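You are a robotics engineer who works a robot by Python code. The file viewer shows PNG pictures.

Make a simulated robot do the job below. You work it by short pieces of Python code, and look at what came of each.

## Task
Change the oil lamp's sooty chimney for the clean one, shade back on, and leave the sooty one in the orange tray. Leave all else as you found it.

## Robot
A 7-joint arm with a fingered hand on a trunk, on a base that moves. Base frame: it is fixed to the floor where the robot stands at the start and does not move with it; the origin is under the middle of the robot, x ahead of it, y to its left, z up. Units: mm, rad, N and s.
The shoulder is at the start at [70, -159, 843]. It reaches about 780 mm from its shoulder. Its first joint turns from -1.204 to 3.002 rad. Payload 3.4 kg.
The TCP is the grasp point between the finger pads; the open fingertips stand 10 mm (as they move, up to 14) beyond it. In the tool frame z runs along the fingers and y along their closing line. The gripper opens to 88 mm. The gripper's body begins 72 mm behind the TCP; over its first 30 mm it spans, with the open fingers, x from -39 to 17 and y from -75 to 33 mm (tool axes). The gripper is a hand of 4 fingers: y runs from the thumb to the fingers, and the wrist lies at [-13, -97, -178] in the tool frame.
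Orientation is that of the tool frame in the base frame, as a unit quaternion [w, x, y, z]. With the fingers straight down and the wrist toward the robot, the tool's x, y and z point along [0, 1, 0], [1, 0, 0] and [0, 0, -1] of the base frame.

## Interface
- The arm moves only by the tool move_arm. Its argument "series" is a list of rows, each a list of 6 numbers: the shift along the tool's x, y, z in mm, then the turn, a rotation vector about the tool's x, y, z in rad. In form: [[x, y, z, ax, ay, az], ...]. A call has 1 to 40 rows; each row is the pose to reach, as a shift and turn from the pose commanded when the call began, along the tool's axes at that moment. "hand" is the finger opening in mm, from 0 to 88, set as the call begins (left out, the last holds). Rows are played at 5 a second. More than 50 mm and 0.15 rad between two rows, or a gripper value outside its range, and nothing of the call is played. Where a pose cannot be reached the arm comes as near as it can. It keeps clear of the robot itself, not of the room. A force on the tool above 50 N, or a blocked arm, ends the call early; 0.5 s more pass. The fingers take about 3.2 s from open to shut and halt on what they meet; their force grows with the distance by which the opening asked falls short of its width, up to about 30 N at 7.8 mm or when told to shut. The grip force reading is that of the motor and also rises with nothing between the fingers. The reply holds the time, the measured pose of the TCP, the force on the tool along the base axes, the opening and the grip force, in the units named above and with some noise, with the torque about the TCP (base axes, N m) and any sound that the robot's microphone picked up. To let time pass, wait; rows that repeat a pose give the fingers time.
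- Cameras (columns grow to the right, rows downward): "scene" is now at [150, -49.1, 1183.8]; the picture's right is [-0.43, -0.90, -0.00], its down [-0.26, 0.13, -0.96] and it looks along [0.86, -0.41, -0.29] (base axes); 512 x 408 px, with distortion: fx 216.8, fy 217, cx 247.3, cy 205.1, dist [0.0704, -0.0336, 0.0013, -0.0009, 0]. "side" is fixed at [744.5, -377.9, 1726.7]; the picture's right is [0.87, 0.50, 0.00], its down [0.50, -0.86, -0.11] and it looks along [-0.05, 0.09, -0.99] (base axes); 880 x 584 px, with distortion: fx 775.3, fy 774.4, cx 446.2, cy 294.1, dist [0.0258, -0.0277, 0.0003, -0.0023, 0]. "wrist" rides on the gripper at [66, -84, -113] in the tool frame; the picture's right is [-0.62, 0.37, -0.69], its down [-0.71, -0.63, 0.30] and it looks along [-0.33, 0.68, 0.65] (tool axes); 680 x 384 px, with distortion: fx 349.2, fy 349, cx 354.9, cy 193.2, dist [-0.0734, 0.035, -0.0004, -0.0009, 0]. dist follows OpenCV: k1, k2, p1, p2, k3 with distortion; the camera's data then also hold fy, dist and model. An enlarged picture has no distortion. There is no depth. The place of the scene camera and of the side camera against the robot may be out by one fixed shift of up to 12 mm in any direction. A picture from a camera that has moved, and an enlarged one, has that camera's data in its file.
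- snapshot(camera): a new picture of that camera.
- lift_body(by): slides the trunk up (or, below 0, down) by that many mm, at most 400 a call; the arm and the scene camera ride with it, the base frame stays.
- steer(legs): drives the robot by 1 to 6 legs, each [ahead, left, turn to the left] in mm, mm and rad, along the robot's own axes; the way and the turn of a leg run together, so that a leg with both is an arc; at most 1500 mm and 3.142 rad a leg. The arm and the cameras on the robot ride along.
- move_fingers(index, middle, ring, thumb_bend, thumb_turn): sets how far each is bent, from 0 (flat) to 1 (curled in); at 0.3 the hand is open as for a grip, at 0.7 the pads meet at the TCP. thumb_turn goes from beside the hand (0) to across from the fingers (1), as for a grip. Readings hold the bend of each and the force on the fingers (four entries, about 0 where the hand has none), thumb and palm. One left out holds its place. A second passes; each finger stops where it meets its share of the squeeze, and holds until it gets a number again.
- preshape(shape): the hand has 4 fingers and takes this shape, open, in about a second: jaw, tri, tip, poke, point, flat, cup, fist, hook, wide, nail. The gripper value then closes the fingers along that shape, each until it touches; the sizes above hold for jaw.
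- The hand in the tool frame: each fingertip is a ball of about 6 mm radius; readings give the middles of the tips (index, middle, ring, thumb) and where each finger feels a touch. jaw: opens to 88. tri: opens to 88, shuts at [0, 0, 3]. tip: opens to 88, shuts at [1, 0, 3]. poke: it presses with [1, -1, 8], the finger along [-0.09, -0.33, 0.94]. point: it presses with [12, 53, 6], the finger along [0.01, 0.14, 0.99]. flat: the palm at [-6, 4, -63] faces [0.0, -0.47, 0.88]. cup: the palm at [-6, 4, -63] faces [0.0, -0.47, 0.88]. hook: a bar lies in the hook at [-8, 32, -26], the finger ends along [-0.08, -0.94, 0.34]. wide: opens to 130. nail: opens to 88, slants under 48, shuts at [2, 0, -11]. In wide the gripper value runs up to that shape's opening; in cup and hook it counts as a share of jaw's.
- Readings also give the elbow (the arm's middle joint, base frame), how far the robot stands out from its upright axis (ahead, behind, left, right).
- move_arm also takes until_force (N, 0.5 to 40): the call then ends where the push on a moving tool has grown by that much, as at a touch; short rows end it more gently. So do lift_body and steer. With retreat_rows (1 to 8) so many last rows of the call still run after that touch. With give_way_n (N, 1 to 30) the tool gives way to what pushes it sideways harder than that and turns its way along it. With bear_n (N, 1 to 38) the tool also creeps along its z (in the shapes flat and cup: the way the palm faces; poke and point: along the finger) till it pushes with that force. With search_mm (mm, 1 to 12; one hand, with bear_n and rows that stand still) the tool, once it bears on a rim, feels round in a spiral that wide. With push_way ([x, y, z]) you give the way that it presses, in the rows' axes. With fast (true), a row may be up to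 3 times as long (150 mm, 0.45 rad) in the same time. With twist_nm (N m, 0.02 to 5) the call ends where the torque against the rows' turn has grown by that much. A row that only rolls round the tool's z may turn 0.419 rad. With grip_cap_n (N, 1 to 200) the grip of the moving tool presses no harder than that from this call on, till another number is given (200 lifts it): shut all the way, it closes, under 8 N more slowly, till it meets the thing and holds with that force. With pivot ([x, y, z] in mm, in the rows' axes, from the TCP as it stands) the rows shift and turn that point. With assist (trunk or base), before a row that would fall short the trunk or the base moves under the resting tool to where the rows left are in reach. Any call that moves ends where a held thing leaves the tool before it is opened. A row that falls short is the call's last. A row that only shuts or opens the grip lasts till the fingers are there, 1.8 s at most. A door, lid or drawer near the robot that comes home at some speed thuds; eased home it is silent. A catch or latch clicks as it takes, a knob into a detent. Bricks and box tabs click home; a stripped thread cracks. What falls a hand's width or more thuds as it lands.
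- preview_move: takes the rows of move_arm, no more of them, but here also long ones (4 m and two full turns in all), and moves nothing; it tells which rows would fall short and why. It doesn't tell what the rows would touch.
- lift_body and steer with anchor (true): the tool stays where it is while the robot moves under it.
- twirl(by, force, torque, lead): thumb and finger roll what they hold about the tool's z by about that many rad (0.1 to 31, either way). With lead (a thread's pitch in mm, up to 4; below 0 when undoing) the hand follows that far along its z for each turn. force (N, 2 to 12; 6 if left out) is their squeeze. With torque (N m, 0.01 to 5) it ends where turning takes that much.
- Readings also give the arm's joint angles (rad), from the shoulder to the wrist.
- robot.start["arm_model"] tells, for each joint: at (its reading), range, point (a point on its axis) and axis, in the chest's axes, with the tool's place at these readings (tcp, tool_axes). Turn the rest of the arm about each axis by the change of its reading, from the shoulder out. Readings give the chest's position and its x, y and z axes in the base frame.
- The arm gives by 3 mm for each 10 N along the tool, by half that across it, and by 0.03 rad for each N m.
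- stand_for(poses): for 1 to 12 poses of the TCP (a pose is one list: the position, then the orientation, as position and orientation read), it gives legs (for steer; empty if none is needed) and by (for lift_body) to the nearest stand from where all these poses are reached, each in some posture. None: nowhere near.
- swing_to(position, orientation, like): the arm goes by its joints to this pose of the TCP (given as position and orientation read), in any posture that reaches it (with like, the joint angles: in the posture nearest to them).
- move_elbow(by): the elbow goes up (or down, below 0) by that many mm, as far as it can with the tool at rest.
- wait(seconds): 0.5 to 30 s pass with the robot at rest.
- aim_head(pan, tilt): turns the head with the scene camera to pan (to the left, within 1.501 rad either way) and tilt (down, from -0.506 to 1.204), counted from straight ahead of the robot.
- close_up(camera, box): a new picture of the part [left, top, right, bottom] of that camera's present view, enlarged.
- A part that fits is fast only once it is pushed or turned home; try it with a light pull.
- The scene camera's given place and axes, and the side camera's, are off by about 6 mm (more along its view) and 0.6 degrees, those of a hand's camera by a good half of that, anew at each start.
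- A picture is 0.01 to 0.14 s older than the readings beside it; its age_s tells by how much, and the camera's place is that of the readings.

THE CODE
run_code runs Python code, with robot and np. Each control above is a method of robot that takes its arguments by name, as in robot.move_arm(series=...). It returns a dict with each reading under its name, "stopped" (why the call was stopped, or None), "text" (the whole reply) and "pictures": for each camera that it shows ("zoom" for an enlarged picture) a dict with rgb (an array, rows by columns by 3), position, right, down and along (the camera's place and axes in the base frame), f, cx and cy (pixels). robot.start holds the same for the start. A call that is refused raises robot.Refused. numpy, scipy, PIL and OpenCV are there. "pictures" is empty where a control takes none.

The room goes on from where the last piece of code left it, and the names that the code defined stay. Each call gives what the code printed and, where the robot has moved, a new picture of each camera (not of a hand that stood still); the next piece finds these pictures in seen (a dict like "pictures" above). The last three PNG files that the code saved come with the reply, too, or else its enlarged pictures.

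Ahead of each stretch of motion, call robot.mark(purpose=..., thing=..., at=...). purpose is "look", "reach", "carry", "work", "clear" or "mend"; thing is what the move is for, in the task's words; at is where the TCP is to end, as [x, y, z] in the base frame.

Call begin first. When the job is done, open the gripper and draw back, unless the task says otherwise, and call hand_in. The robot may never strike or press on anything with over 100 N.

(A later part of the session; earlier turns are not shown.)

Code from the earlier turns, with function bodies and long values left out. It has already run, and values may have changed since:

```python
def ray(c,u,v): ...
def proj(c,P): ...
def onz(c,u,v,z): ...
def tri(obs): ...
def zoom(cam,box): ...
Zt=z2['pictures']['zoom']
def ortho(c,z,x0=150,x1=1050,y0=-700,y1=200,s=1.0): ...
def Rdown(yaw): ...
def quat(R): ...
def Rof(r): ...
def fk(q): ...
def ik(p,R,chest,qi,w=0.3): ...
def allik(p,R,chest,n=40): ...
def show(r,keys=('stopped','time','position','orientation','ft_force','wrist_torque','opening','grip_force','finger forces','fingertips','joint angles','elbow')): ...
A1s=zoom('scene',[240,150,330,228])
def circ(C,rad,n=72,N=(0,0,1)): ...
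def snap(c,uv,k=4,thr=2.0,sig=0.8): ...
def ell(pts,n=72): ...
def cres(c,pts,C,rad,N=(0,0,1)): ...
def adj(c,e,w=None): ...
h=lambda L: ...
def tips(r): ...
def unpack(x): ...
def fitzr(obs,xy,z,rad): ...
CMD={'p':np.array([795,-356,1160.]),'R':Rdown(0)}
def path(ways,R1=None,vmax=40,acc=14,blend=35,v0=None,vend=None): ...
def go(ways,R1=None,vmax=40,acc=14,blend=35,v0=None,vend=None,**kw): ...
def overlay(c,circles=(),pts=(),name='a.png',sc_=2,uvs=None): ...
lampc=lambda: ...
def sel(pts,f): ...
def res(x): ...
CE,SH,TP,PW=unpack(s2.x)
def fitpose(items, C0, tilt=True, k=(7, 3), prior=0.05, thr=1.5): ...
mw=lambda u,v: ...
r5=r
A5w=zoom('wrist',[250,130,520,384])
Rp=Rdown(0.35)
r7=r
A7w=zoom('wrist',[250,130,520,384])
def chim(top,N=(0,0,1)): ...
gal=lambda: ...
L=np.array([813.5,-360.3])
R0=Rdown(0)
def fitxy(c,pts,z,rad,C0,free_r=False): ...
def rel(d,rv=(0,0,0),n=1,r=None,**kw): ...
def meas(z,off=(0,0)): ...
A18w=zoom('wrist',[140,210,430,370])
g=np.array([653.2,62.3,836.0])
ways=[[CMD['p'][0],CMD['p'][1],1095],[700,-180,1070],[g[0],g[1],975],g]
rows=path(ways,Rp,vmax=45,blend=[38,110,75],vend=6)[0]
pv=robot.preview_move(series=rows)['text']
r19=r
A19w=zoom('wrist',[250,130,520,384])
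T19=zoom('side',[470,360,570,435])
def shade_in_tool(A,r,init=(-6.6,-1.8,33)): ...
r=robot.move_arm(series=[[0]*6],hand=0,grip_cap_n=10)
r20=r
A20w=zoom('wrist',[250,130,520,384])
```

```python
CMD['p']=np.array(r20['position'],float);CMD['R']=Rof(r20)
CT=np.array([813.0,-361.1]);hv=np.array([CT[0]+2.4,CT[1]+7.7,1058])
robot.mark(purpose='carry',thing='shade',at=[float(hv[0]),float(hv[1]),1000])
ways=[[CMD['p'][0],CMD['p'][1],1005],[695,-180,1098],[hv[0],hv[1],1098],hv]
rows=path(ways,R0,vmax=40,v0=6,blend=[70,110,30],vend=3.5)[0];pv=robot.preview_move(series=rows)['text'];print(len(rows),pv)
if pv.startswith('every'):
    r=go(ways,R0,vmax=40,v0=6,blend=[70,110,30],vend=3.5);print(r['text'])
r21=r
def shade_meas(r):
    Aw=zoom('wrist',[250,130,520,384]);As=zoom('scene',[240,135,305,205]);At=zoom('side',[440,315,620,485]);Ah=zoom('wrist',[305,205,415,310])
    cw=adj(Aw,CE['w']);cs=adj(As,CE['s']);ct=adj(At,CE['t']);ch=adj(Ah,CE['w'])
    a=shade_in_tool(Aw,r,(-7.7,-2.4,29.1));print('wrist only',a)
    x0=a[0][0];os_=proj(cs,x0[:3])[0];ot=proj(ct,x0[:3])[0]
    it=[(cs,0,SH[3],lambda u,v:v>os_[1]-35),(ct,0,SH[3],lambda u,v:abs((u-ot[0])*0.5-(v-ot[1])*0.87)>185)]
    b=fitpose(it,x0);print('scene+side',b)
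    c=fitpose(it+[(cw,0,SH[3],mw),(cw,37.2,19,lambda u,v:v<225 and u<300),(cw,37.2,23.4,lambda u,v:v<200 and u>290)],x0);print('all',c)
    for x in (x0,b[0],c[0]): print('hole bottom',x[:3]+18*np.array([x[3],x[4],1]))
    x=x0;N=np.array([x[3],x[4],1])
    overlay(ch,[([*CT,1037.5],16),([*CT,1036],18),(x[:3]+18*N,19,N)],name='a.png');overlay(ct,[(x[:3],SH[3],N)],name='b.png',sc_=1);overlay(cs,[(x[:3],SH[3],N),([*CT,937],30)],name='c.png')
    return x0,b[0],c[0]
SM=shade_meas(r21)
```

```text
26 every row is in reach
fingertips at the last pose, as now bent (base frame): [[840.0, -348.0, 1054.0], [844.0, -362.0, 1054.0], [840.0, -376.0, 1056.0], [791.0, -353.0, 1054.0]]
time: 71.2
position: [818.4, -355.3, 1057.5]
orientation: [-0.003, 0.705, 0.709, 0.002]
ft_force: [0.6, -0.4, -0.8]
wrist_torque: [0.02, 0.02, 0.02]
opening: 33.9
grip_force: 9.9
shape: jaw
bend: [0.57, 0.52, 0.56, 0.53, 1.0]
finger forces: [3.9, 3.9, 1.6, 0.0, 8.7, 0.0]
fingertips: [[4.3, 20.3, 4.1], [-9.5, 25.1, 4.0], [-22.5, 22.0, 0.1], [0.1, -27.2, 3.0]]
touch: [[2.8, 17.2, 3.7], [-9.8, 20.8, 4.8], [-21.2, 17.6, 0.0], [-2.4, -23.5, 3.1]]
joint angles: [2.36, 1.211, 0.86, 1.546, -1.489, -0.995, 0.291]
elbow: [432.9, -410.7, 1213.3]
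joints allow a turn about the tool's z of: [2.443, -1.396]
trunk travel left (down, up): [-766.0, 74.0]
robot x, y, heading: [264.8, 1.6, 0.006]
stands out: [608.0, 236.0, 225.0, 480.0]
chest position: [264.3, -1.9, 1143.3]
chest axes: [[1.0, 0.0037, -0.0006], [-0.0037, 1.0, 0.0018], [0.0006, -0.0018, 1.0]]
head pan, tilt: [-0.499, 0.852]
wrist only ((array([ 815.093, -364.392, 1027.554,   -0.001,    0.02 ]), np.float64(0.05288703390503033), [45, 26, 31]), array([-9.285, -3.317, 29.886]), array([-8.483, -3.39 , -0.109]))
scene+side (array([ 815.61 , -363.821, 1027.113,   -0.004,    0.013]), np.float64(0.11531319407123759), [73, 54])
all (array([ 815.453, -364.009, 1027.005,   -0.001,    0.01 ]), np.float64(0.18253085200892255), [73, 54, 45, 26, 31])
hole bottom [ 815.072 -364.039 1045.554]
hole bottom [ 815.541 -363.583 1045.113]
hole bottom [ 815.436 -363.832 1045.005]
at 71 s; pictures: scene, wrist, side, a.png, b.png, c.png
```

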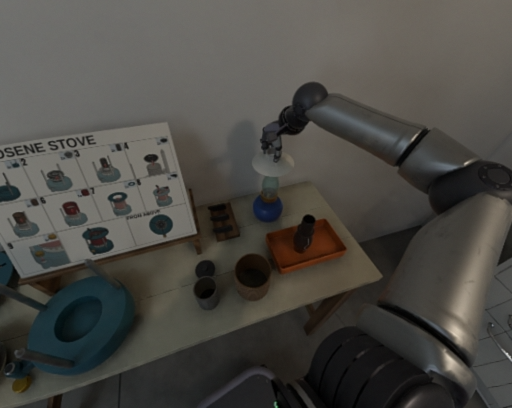

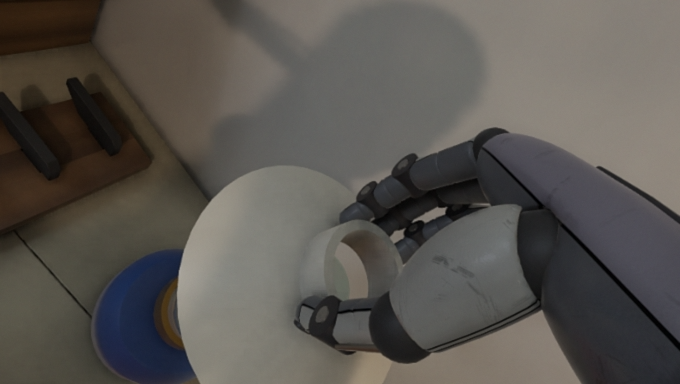

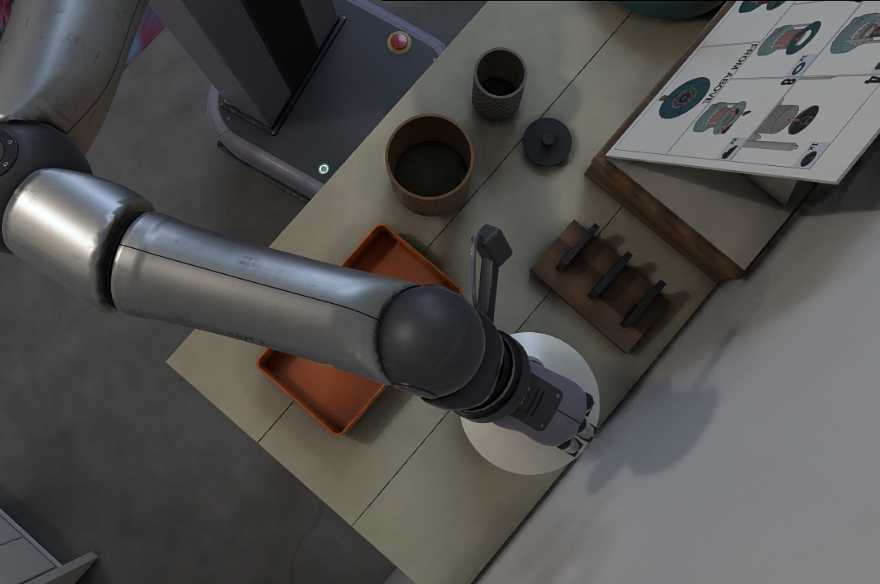

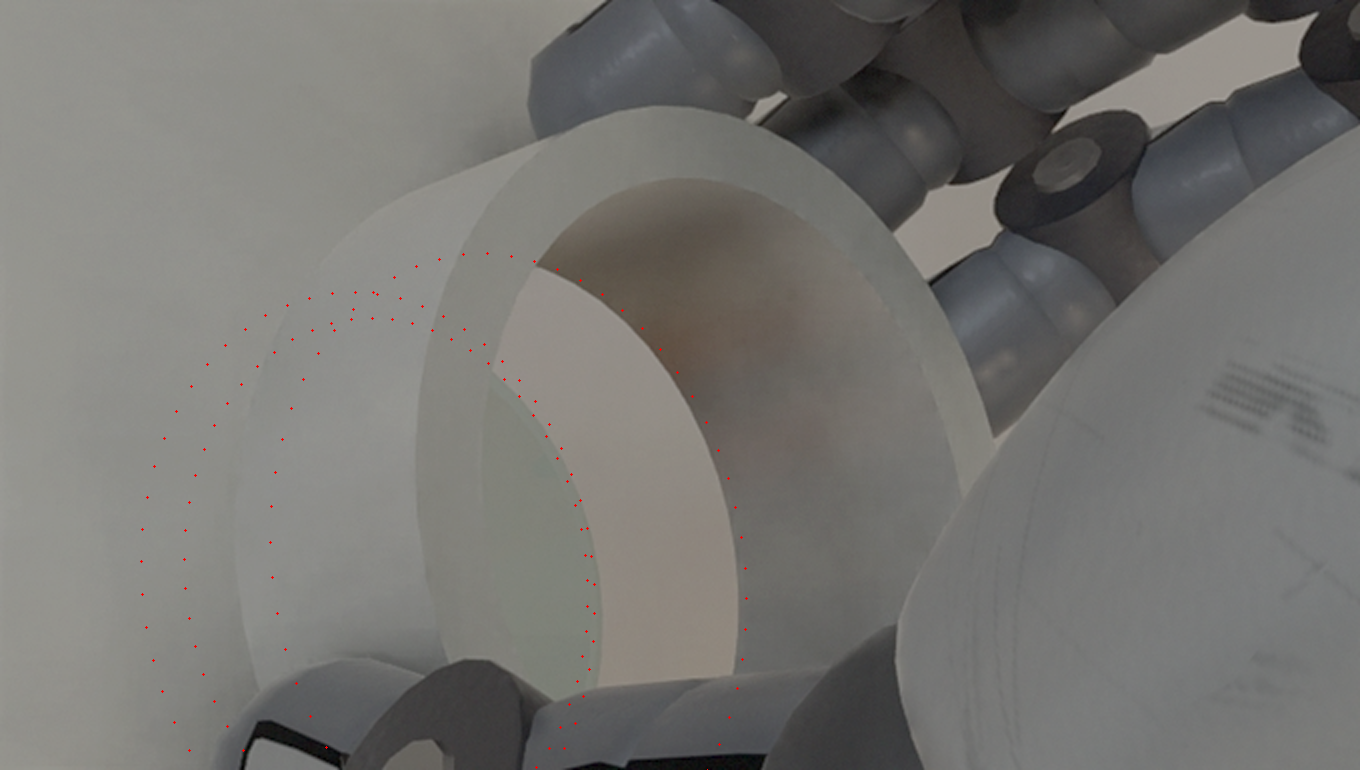

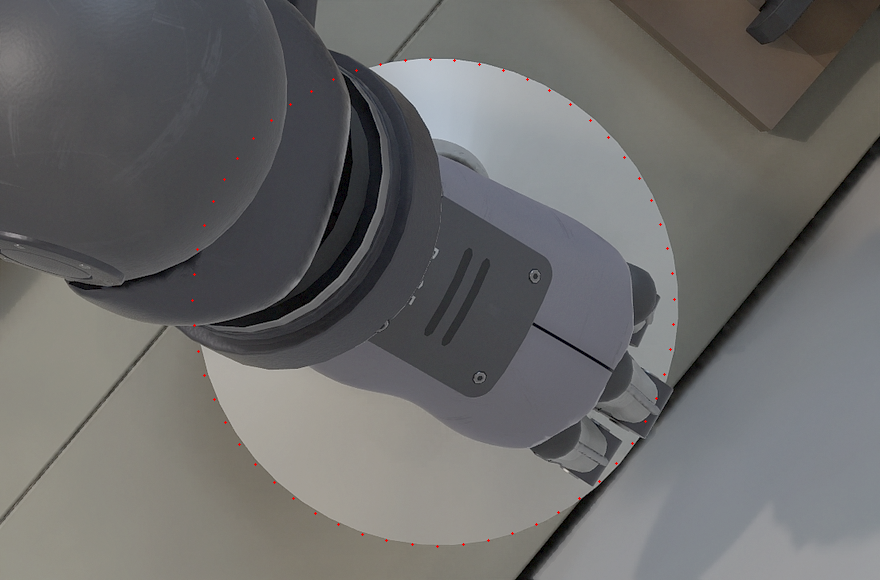

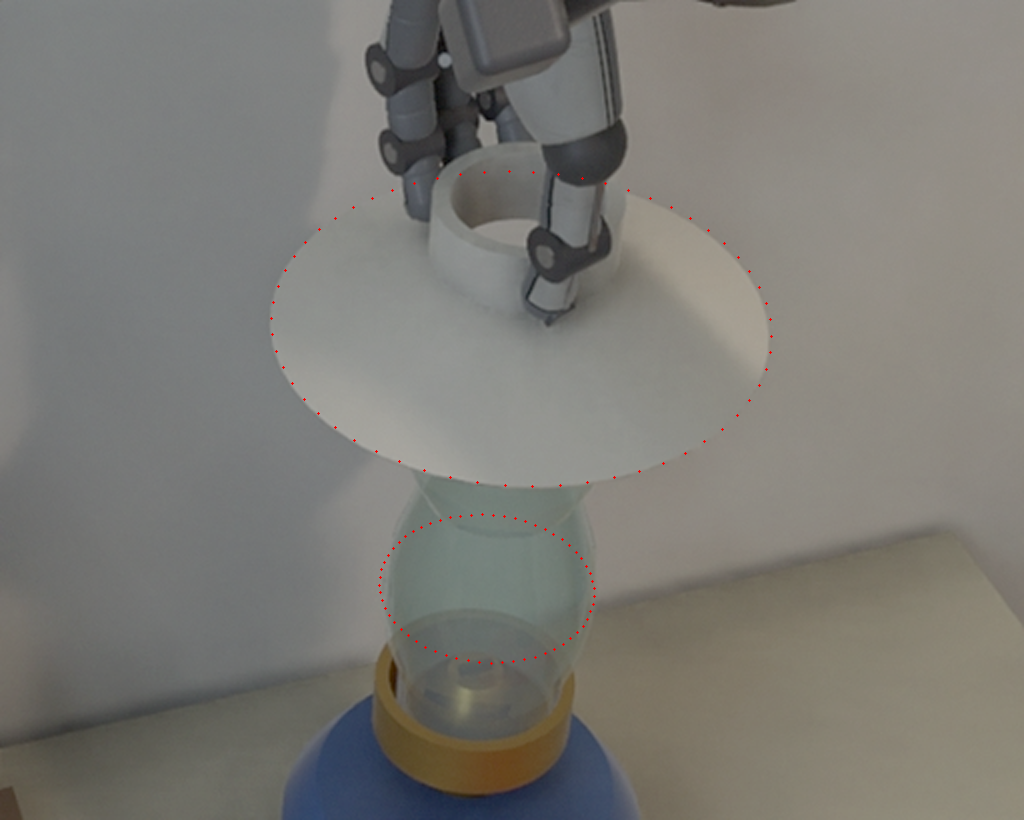

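```python
r=rel([-2.2,2.2,-5.5],n=2,r=r21);show(r,('stopped','position','orientation','ft_force','opening'));r22=r
SM=shade_meas(r22)
```

```text
stopped : None
position : [815.7, -351.6, 1051.8]
orientation : [-0.003, 0.705, 0.709, 0.002]
ft_force : [-0.3, -0.5, 0.3]
opening : 34.9
wrist only ((array([ 812.638, -361.542, 1023.491,   -0.008,    0.   ]), np.float64(0.05903891361392717), [46, 21, 32]), array([-10.124,  -3.079,  28.243]), array([-9.906, -3.361, -1.756]))
scene+side (array([ 813.585, -360.255, 1021.375,   -0.009,   -0.006]), np.float64(0.09661095168831275), [72, 52])
all (array([ 813.573, -360.511, 1022.815,   -0.031,   -0.029]), np.float64(0.15144427245845576), [54, 52, 21, 21, 32])
hole bottom [ 812.494 -361.539 1041.491]
hole bottom [ 813.425 -360.372 1039.375]
hole bottom [ 813.013 -361.034 1040.815]
at 73 s; pictures: scene, wrist, side, a.png, b.png, c.png
```

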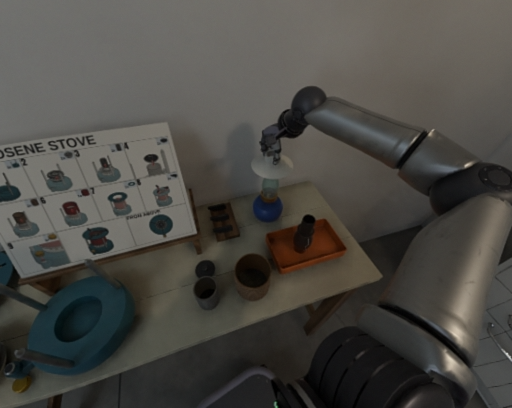

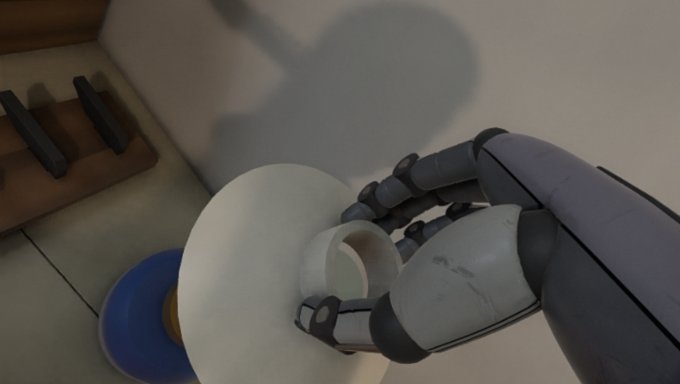

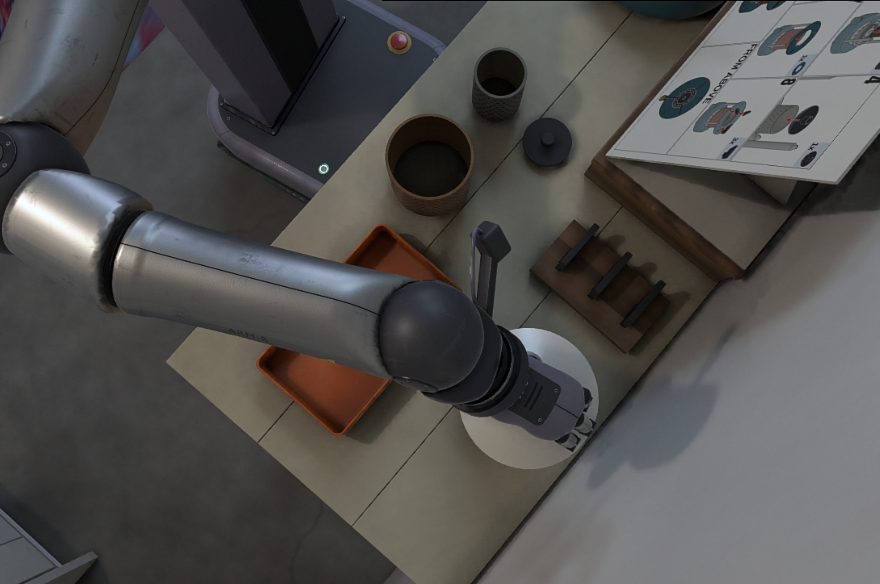

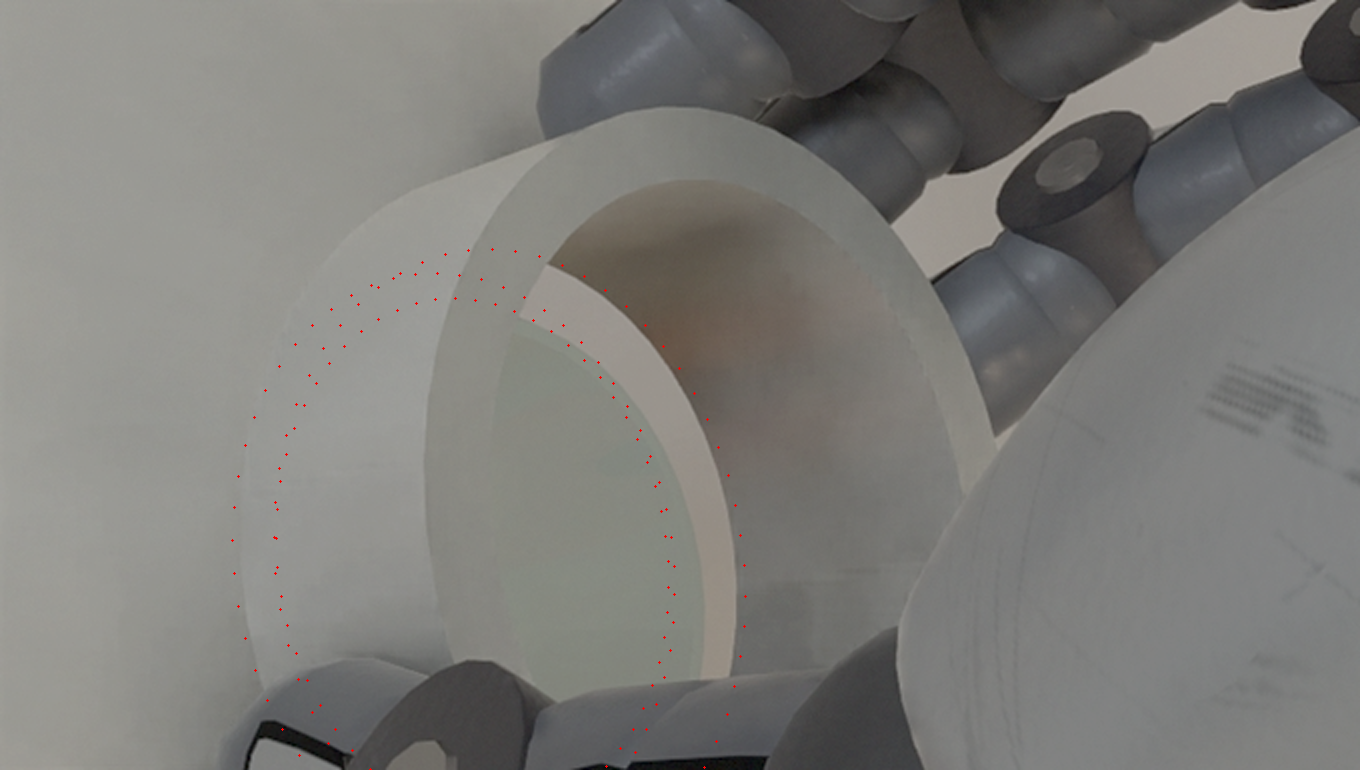

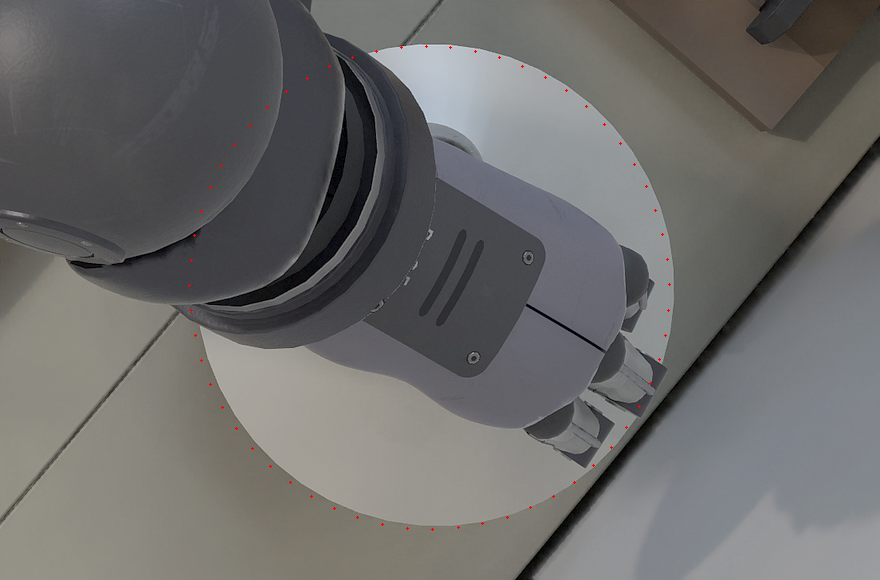

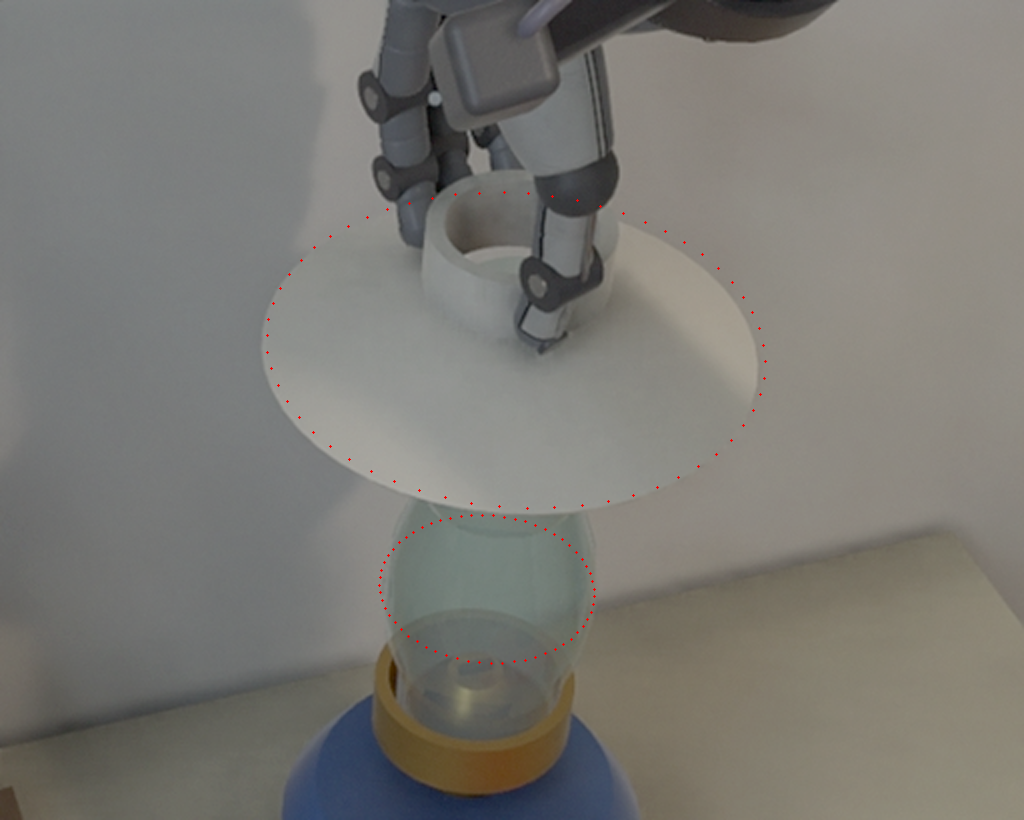

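```python
R=Rof(r22);zs=[0.7,2.2,4.2,7,11,16,21,26,31,36,40.5,44.5,47.5,50,52,54,56,58]
rows=[[float(v) for v in R.T@[-0.35,-0.5,-z]]+[0,0,0] for z in zs]
r=robot.move_arm(series=rows,until_force=3);print(r['text']);r23=r
CMD['p']=np.array(r['position'],float);CMD['R']=Rof(r)
SM=shade_meas(r23)
```

```text
time: 76.7
position: [815.9, -352.5, 1000.5]
orientation: [-0.002, 0.706, 0.708, 0.001]
ft_force: [0.6, -0.4, 0.5]
wrist_torque: [0.01, -0.04, 0.02]
opening: 35.3
grip_force: 9.9
shape: jaw
bend: [0.57, 0.53, 0.56, 0.53, 1.0]
finger forces: [4.8, 4.3, 1.4, 0.0, 9.3, 0.1]
fingertips: [[5.1, 20.5, 3.1], [-9.1, 25.3, 3.0], [-24.3, 22.4, 0.3], [0.1, -27.2, 3.0]]
touch: [[2.5, 17.0, 3.2], [-8.6, 21.1, 3.2], [-21.7, 17.9, -0.3], [-2.2, -21.9, 3.0]]
joint angles: [2.292, 1.239, 0.787, 1.607, -1.564, -0.857, 0.356]
elbow: [427.9, -417.7, 1200.1]
joints allow a turn about the tool's z of: [2.443, -1.571]
trunk travel left (down, up): [-766.0, 74.0]
robot x, y, heading: [264.8, 1.6, 0.006]
stands out: [606.0, 236.0, 225.0, 484.0]
chest position: [264.0, -1.9, 1143.3]
chest axes: [[1.0, 0.0037, -0.0004], [-0.0037, 1.0, 0.0018], [0.0004, -0.0018, 1.0]]
head pan, tilt: [-0.499, 0.852]
stopped in row 18: the force on the tool changed by as much as was asked; the commanded pose now lies on the row's line, as far along as the tool got
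wrist only ((array([ 813.714, -360.545,  970.752,   -0.001,    0.007]), np.float64(0.05693015980822541), [46, 29, 29]), array([-8.165, -2.167, 29.716]), array([-7.831, -2.247, -0.282]))
scene+side (array([ 813.55 , -360.919,  970.181,   -0.004,   -0.001]), np.float64(0.11166974384617522), [78, 45])
all (array([ 813.74 , -360.751,  970.609,   -0.007,    0.008]), np.float64(0.1391475136601482), [78, 45, 46, 29, 28])
hole bottom [ 813.691 -360.421  988.752]
hole bottom [ 813.469 -360.939  988.181]
hole bottom [ 813.623 -360.611  988.609]
at 77 s; pictures: scene, wrist, side, a.png, b.png, c.png
```

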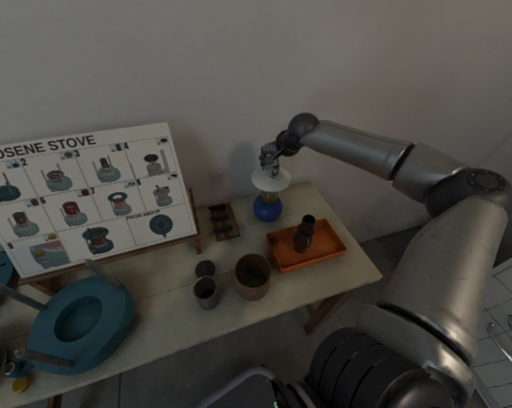

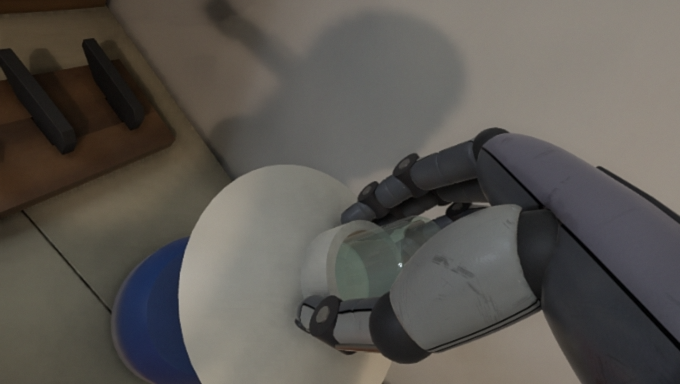

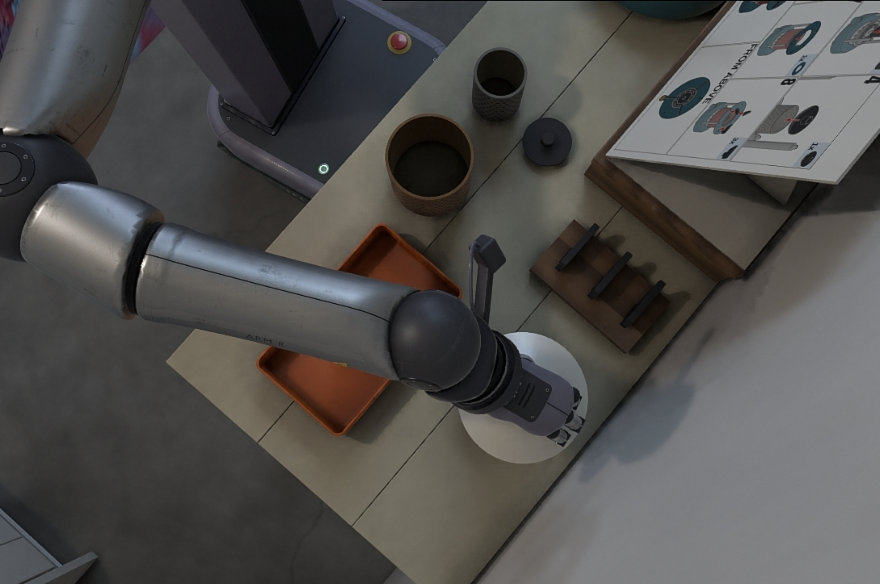

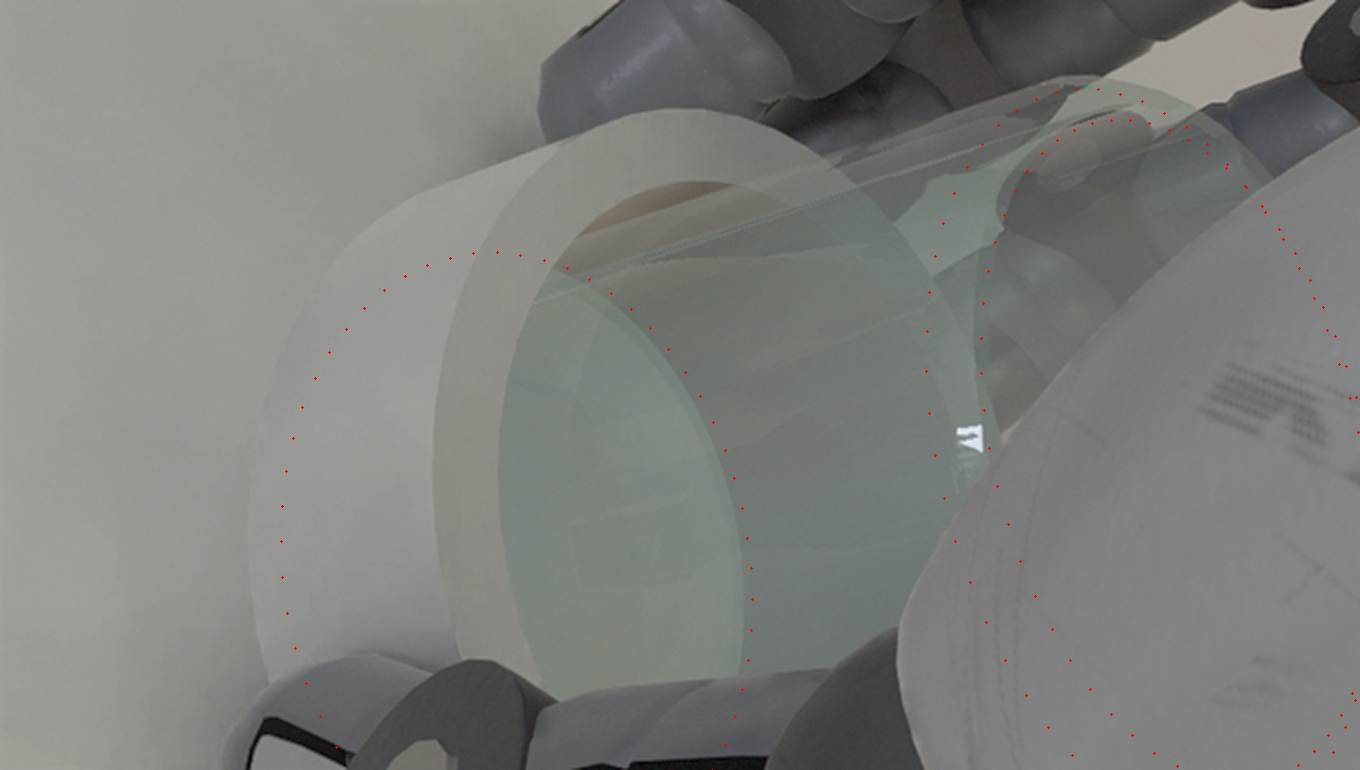

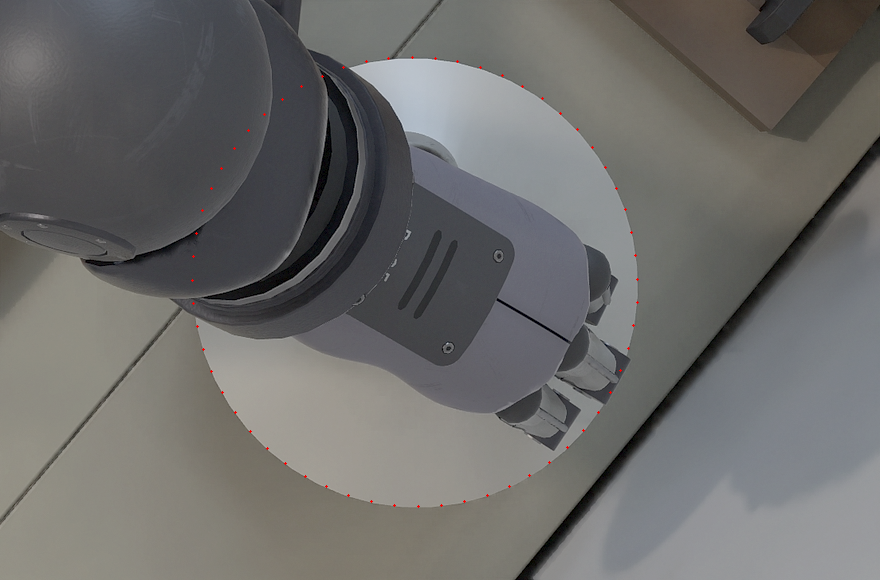

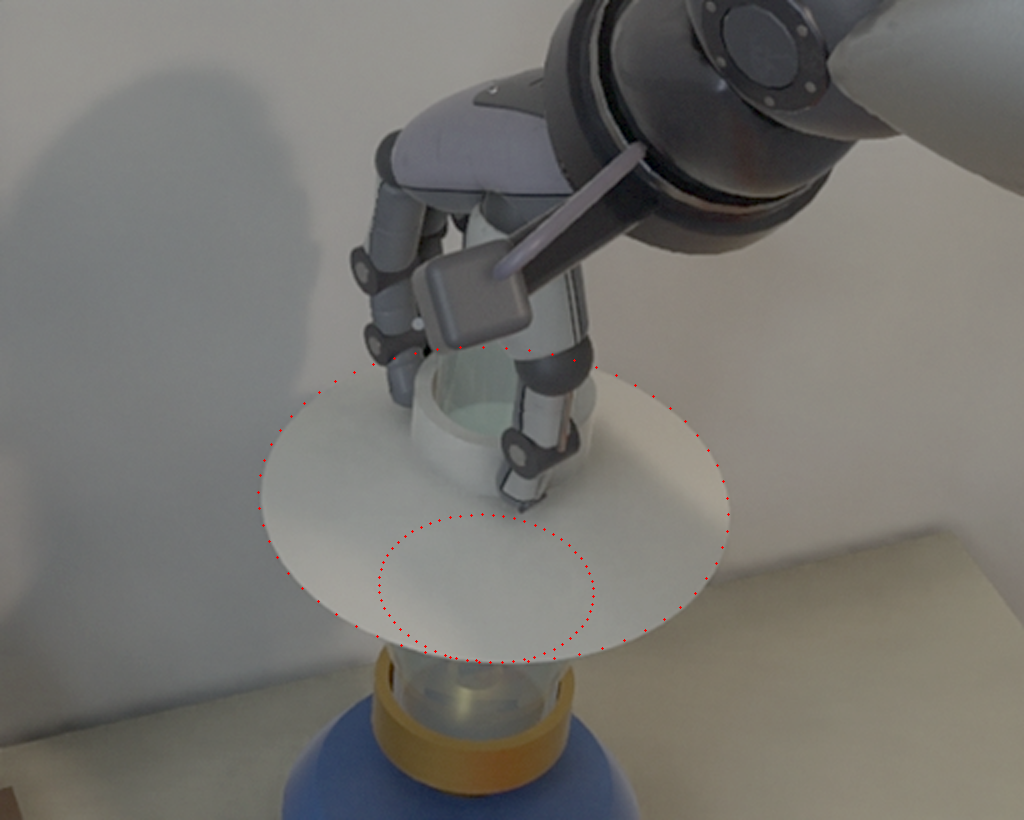

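```python
end=[690,-355,1150]
robot.mark(purpose='clear',thing='shade',at=end)
r=robot.move_arm(series=[[0]*6],hand=66);show(r,('stopped','position','ft_force','opening','finger forces'))
if r['opening']>58:
    r=go([[CMD['p'][0],CMD['p'][1],1125],end],R0,vmax=36,v0=8,blend=55,hand=88);show(r)
Fs=zoom('scene',[240,150,330,228]);Ft=zoom('side',[360,320,600,500]);Ftr=zoom('scene',[255,195,355,285])
print(fitpose([(adj(Fs,CE['s']),0,SH[3],lambda u,v:v>100),(adj(Ft,CE['t']),0,SH[3],None)],SH[:3]))
print(fitpose([(adj(A1s,CE['s']),0,SH[3],lambda u,v:v>100),(adj(Zt,CE['t']),0,SH[3],None)],SH[:3]))
```

```text
stopped : None
position : [816.0, -352.4, 1000.4]
ft_force : [0.4, -0.1, 0.5]
opening : 65.5
finger forces : [0.0, 0.0, 0.0, 0.1, 0.0, 0.0]
stopped : None
time : 80.5
position : [689.1, -354.3, 1150.0]
orientation : [0.001, 0.705, 0.709, 0.0]
ft_force : [0.0, -0.4, -0.2]
wrist_torque : [-0.01, -0.06, -0.02]
opening : 82.2
grip_force : 0.0
finger forces : [0.0, 0.0, 0.0, 0.0, 0.0, 0.0]
fingertips : [[5.8, 48.7, 3.1], [-9.1, 50.1, 2.7], [-23.4, 49.5, -0.2], [0.0, -50.1, 1.2]]
joint angles : [2.705, 1.557, 1.054, 1.901, -1.574, -1.543, 0.34]
elbow : [361.2, -436.8, 1163.1]
(array([ 813.989, -360.959,  969.905,   -0.003,   -0.002]), np.float64(0.08775640240474342), [88, 119])
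(array([ 813.391, -360.205,  969.996,   -0.009,   -0.001]), np.float64(0.10574696347358772), [88, 120])
at 81 s; pictures: scene, wrist, side, 140_zoom.png, 141_zoom.png, 142_zoom.png
```

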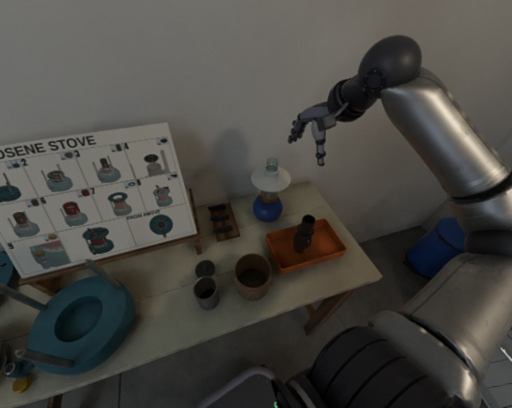

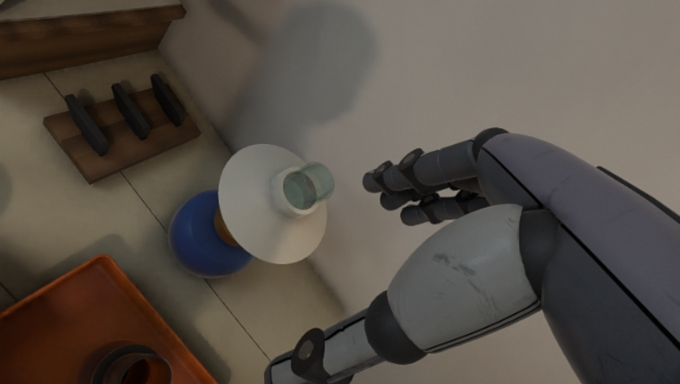

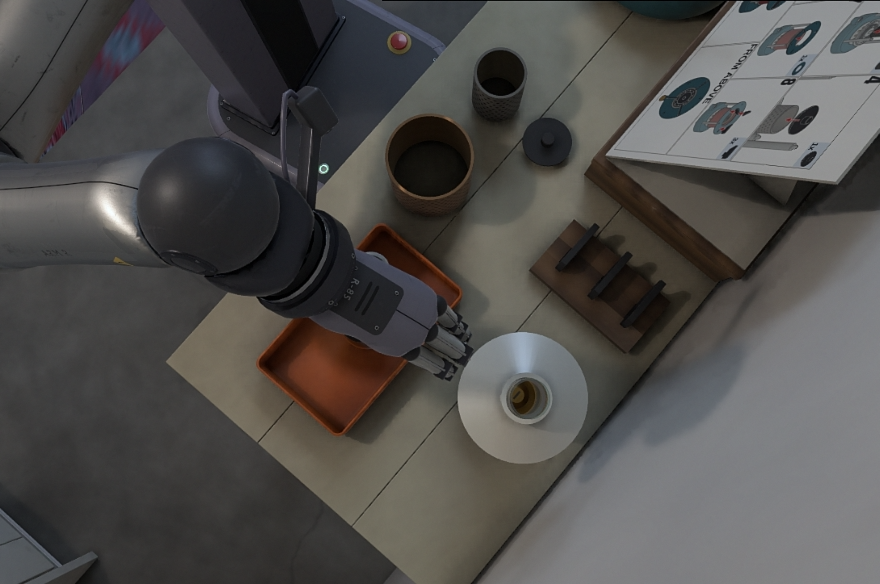

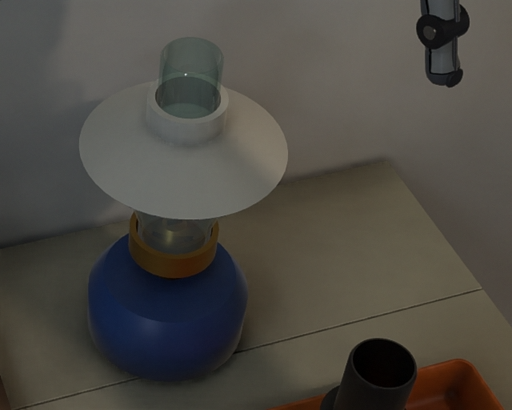

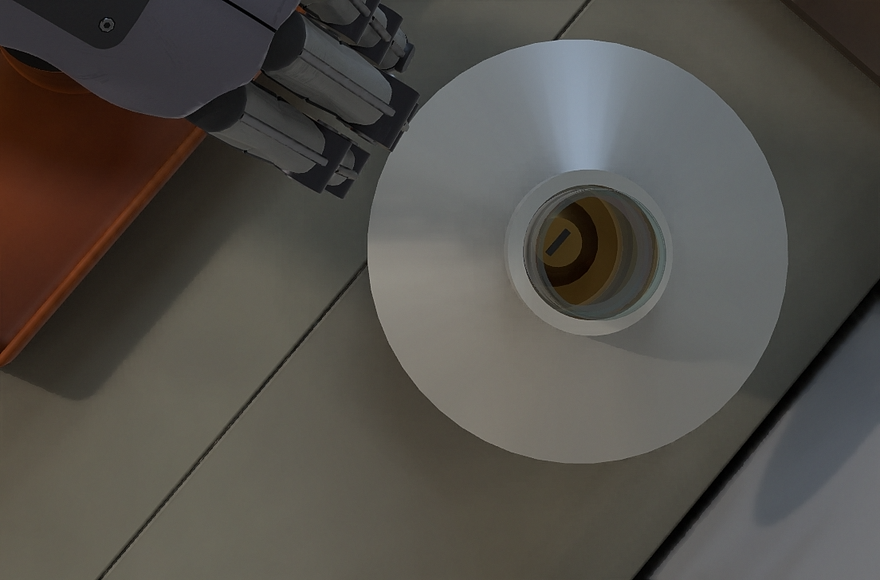

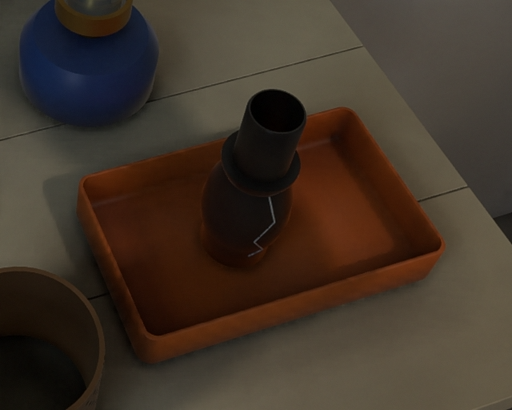

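Request:
hand_in()

```text
Handed in.
```

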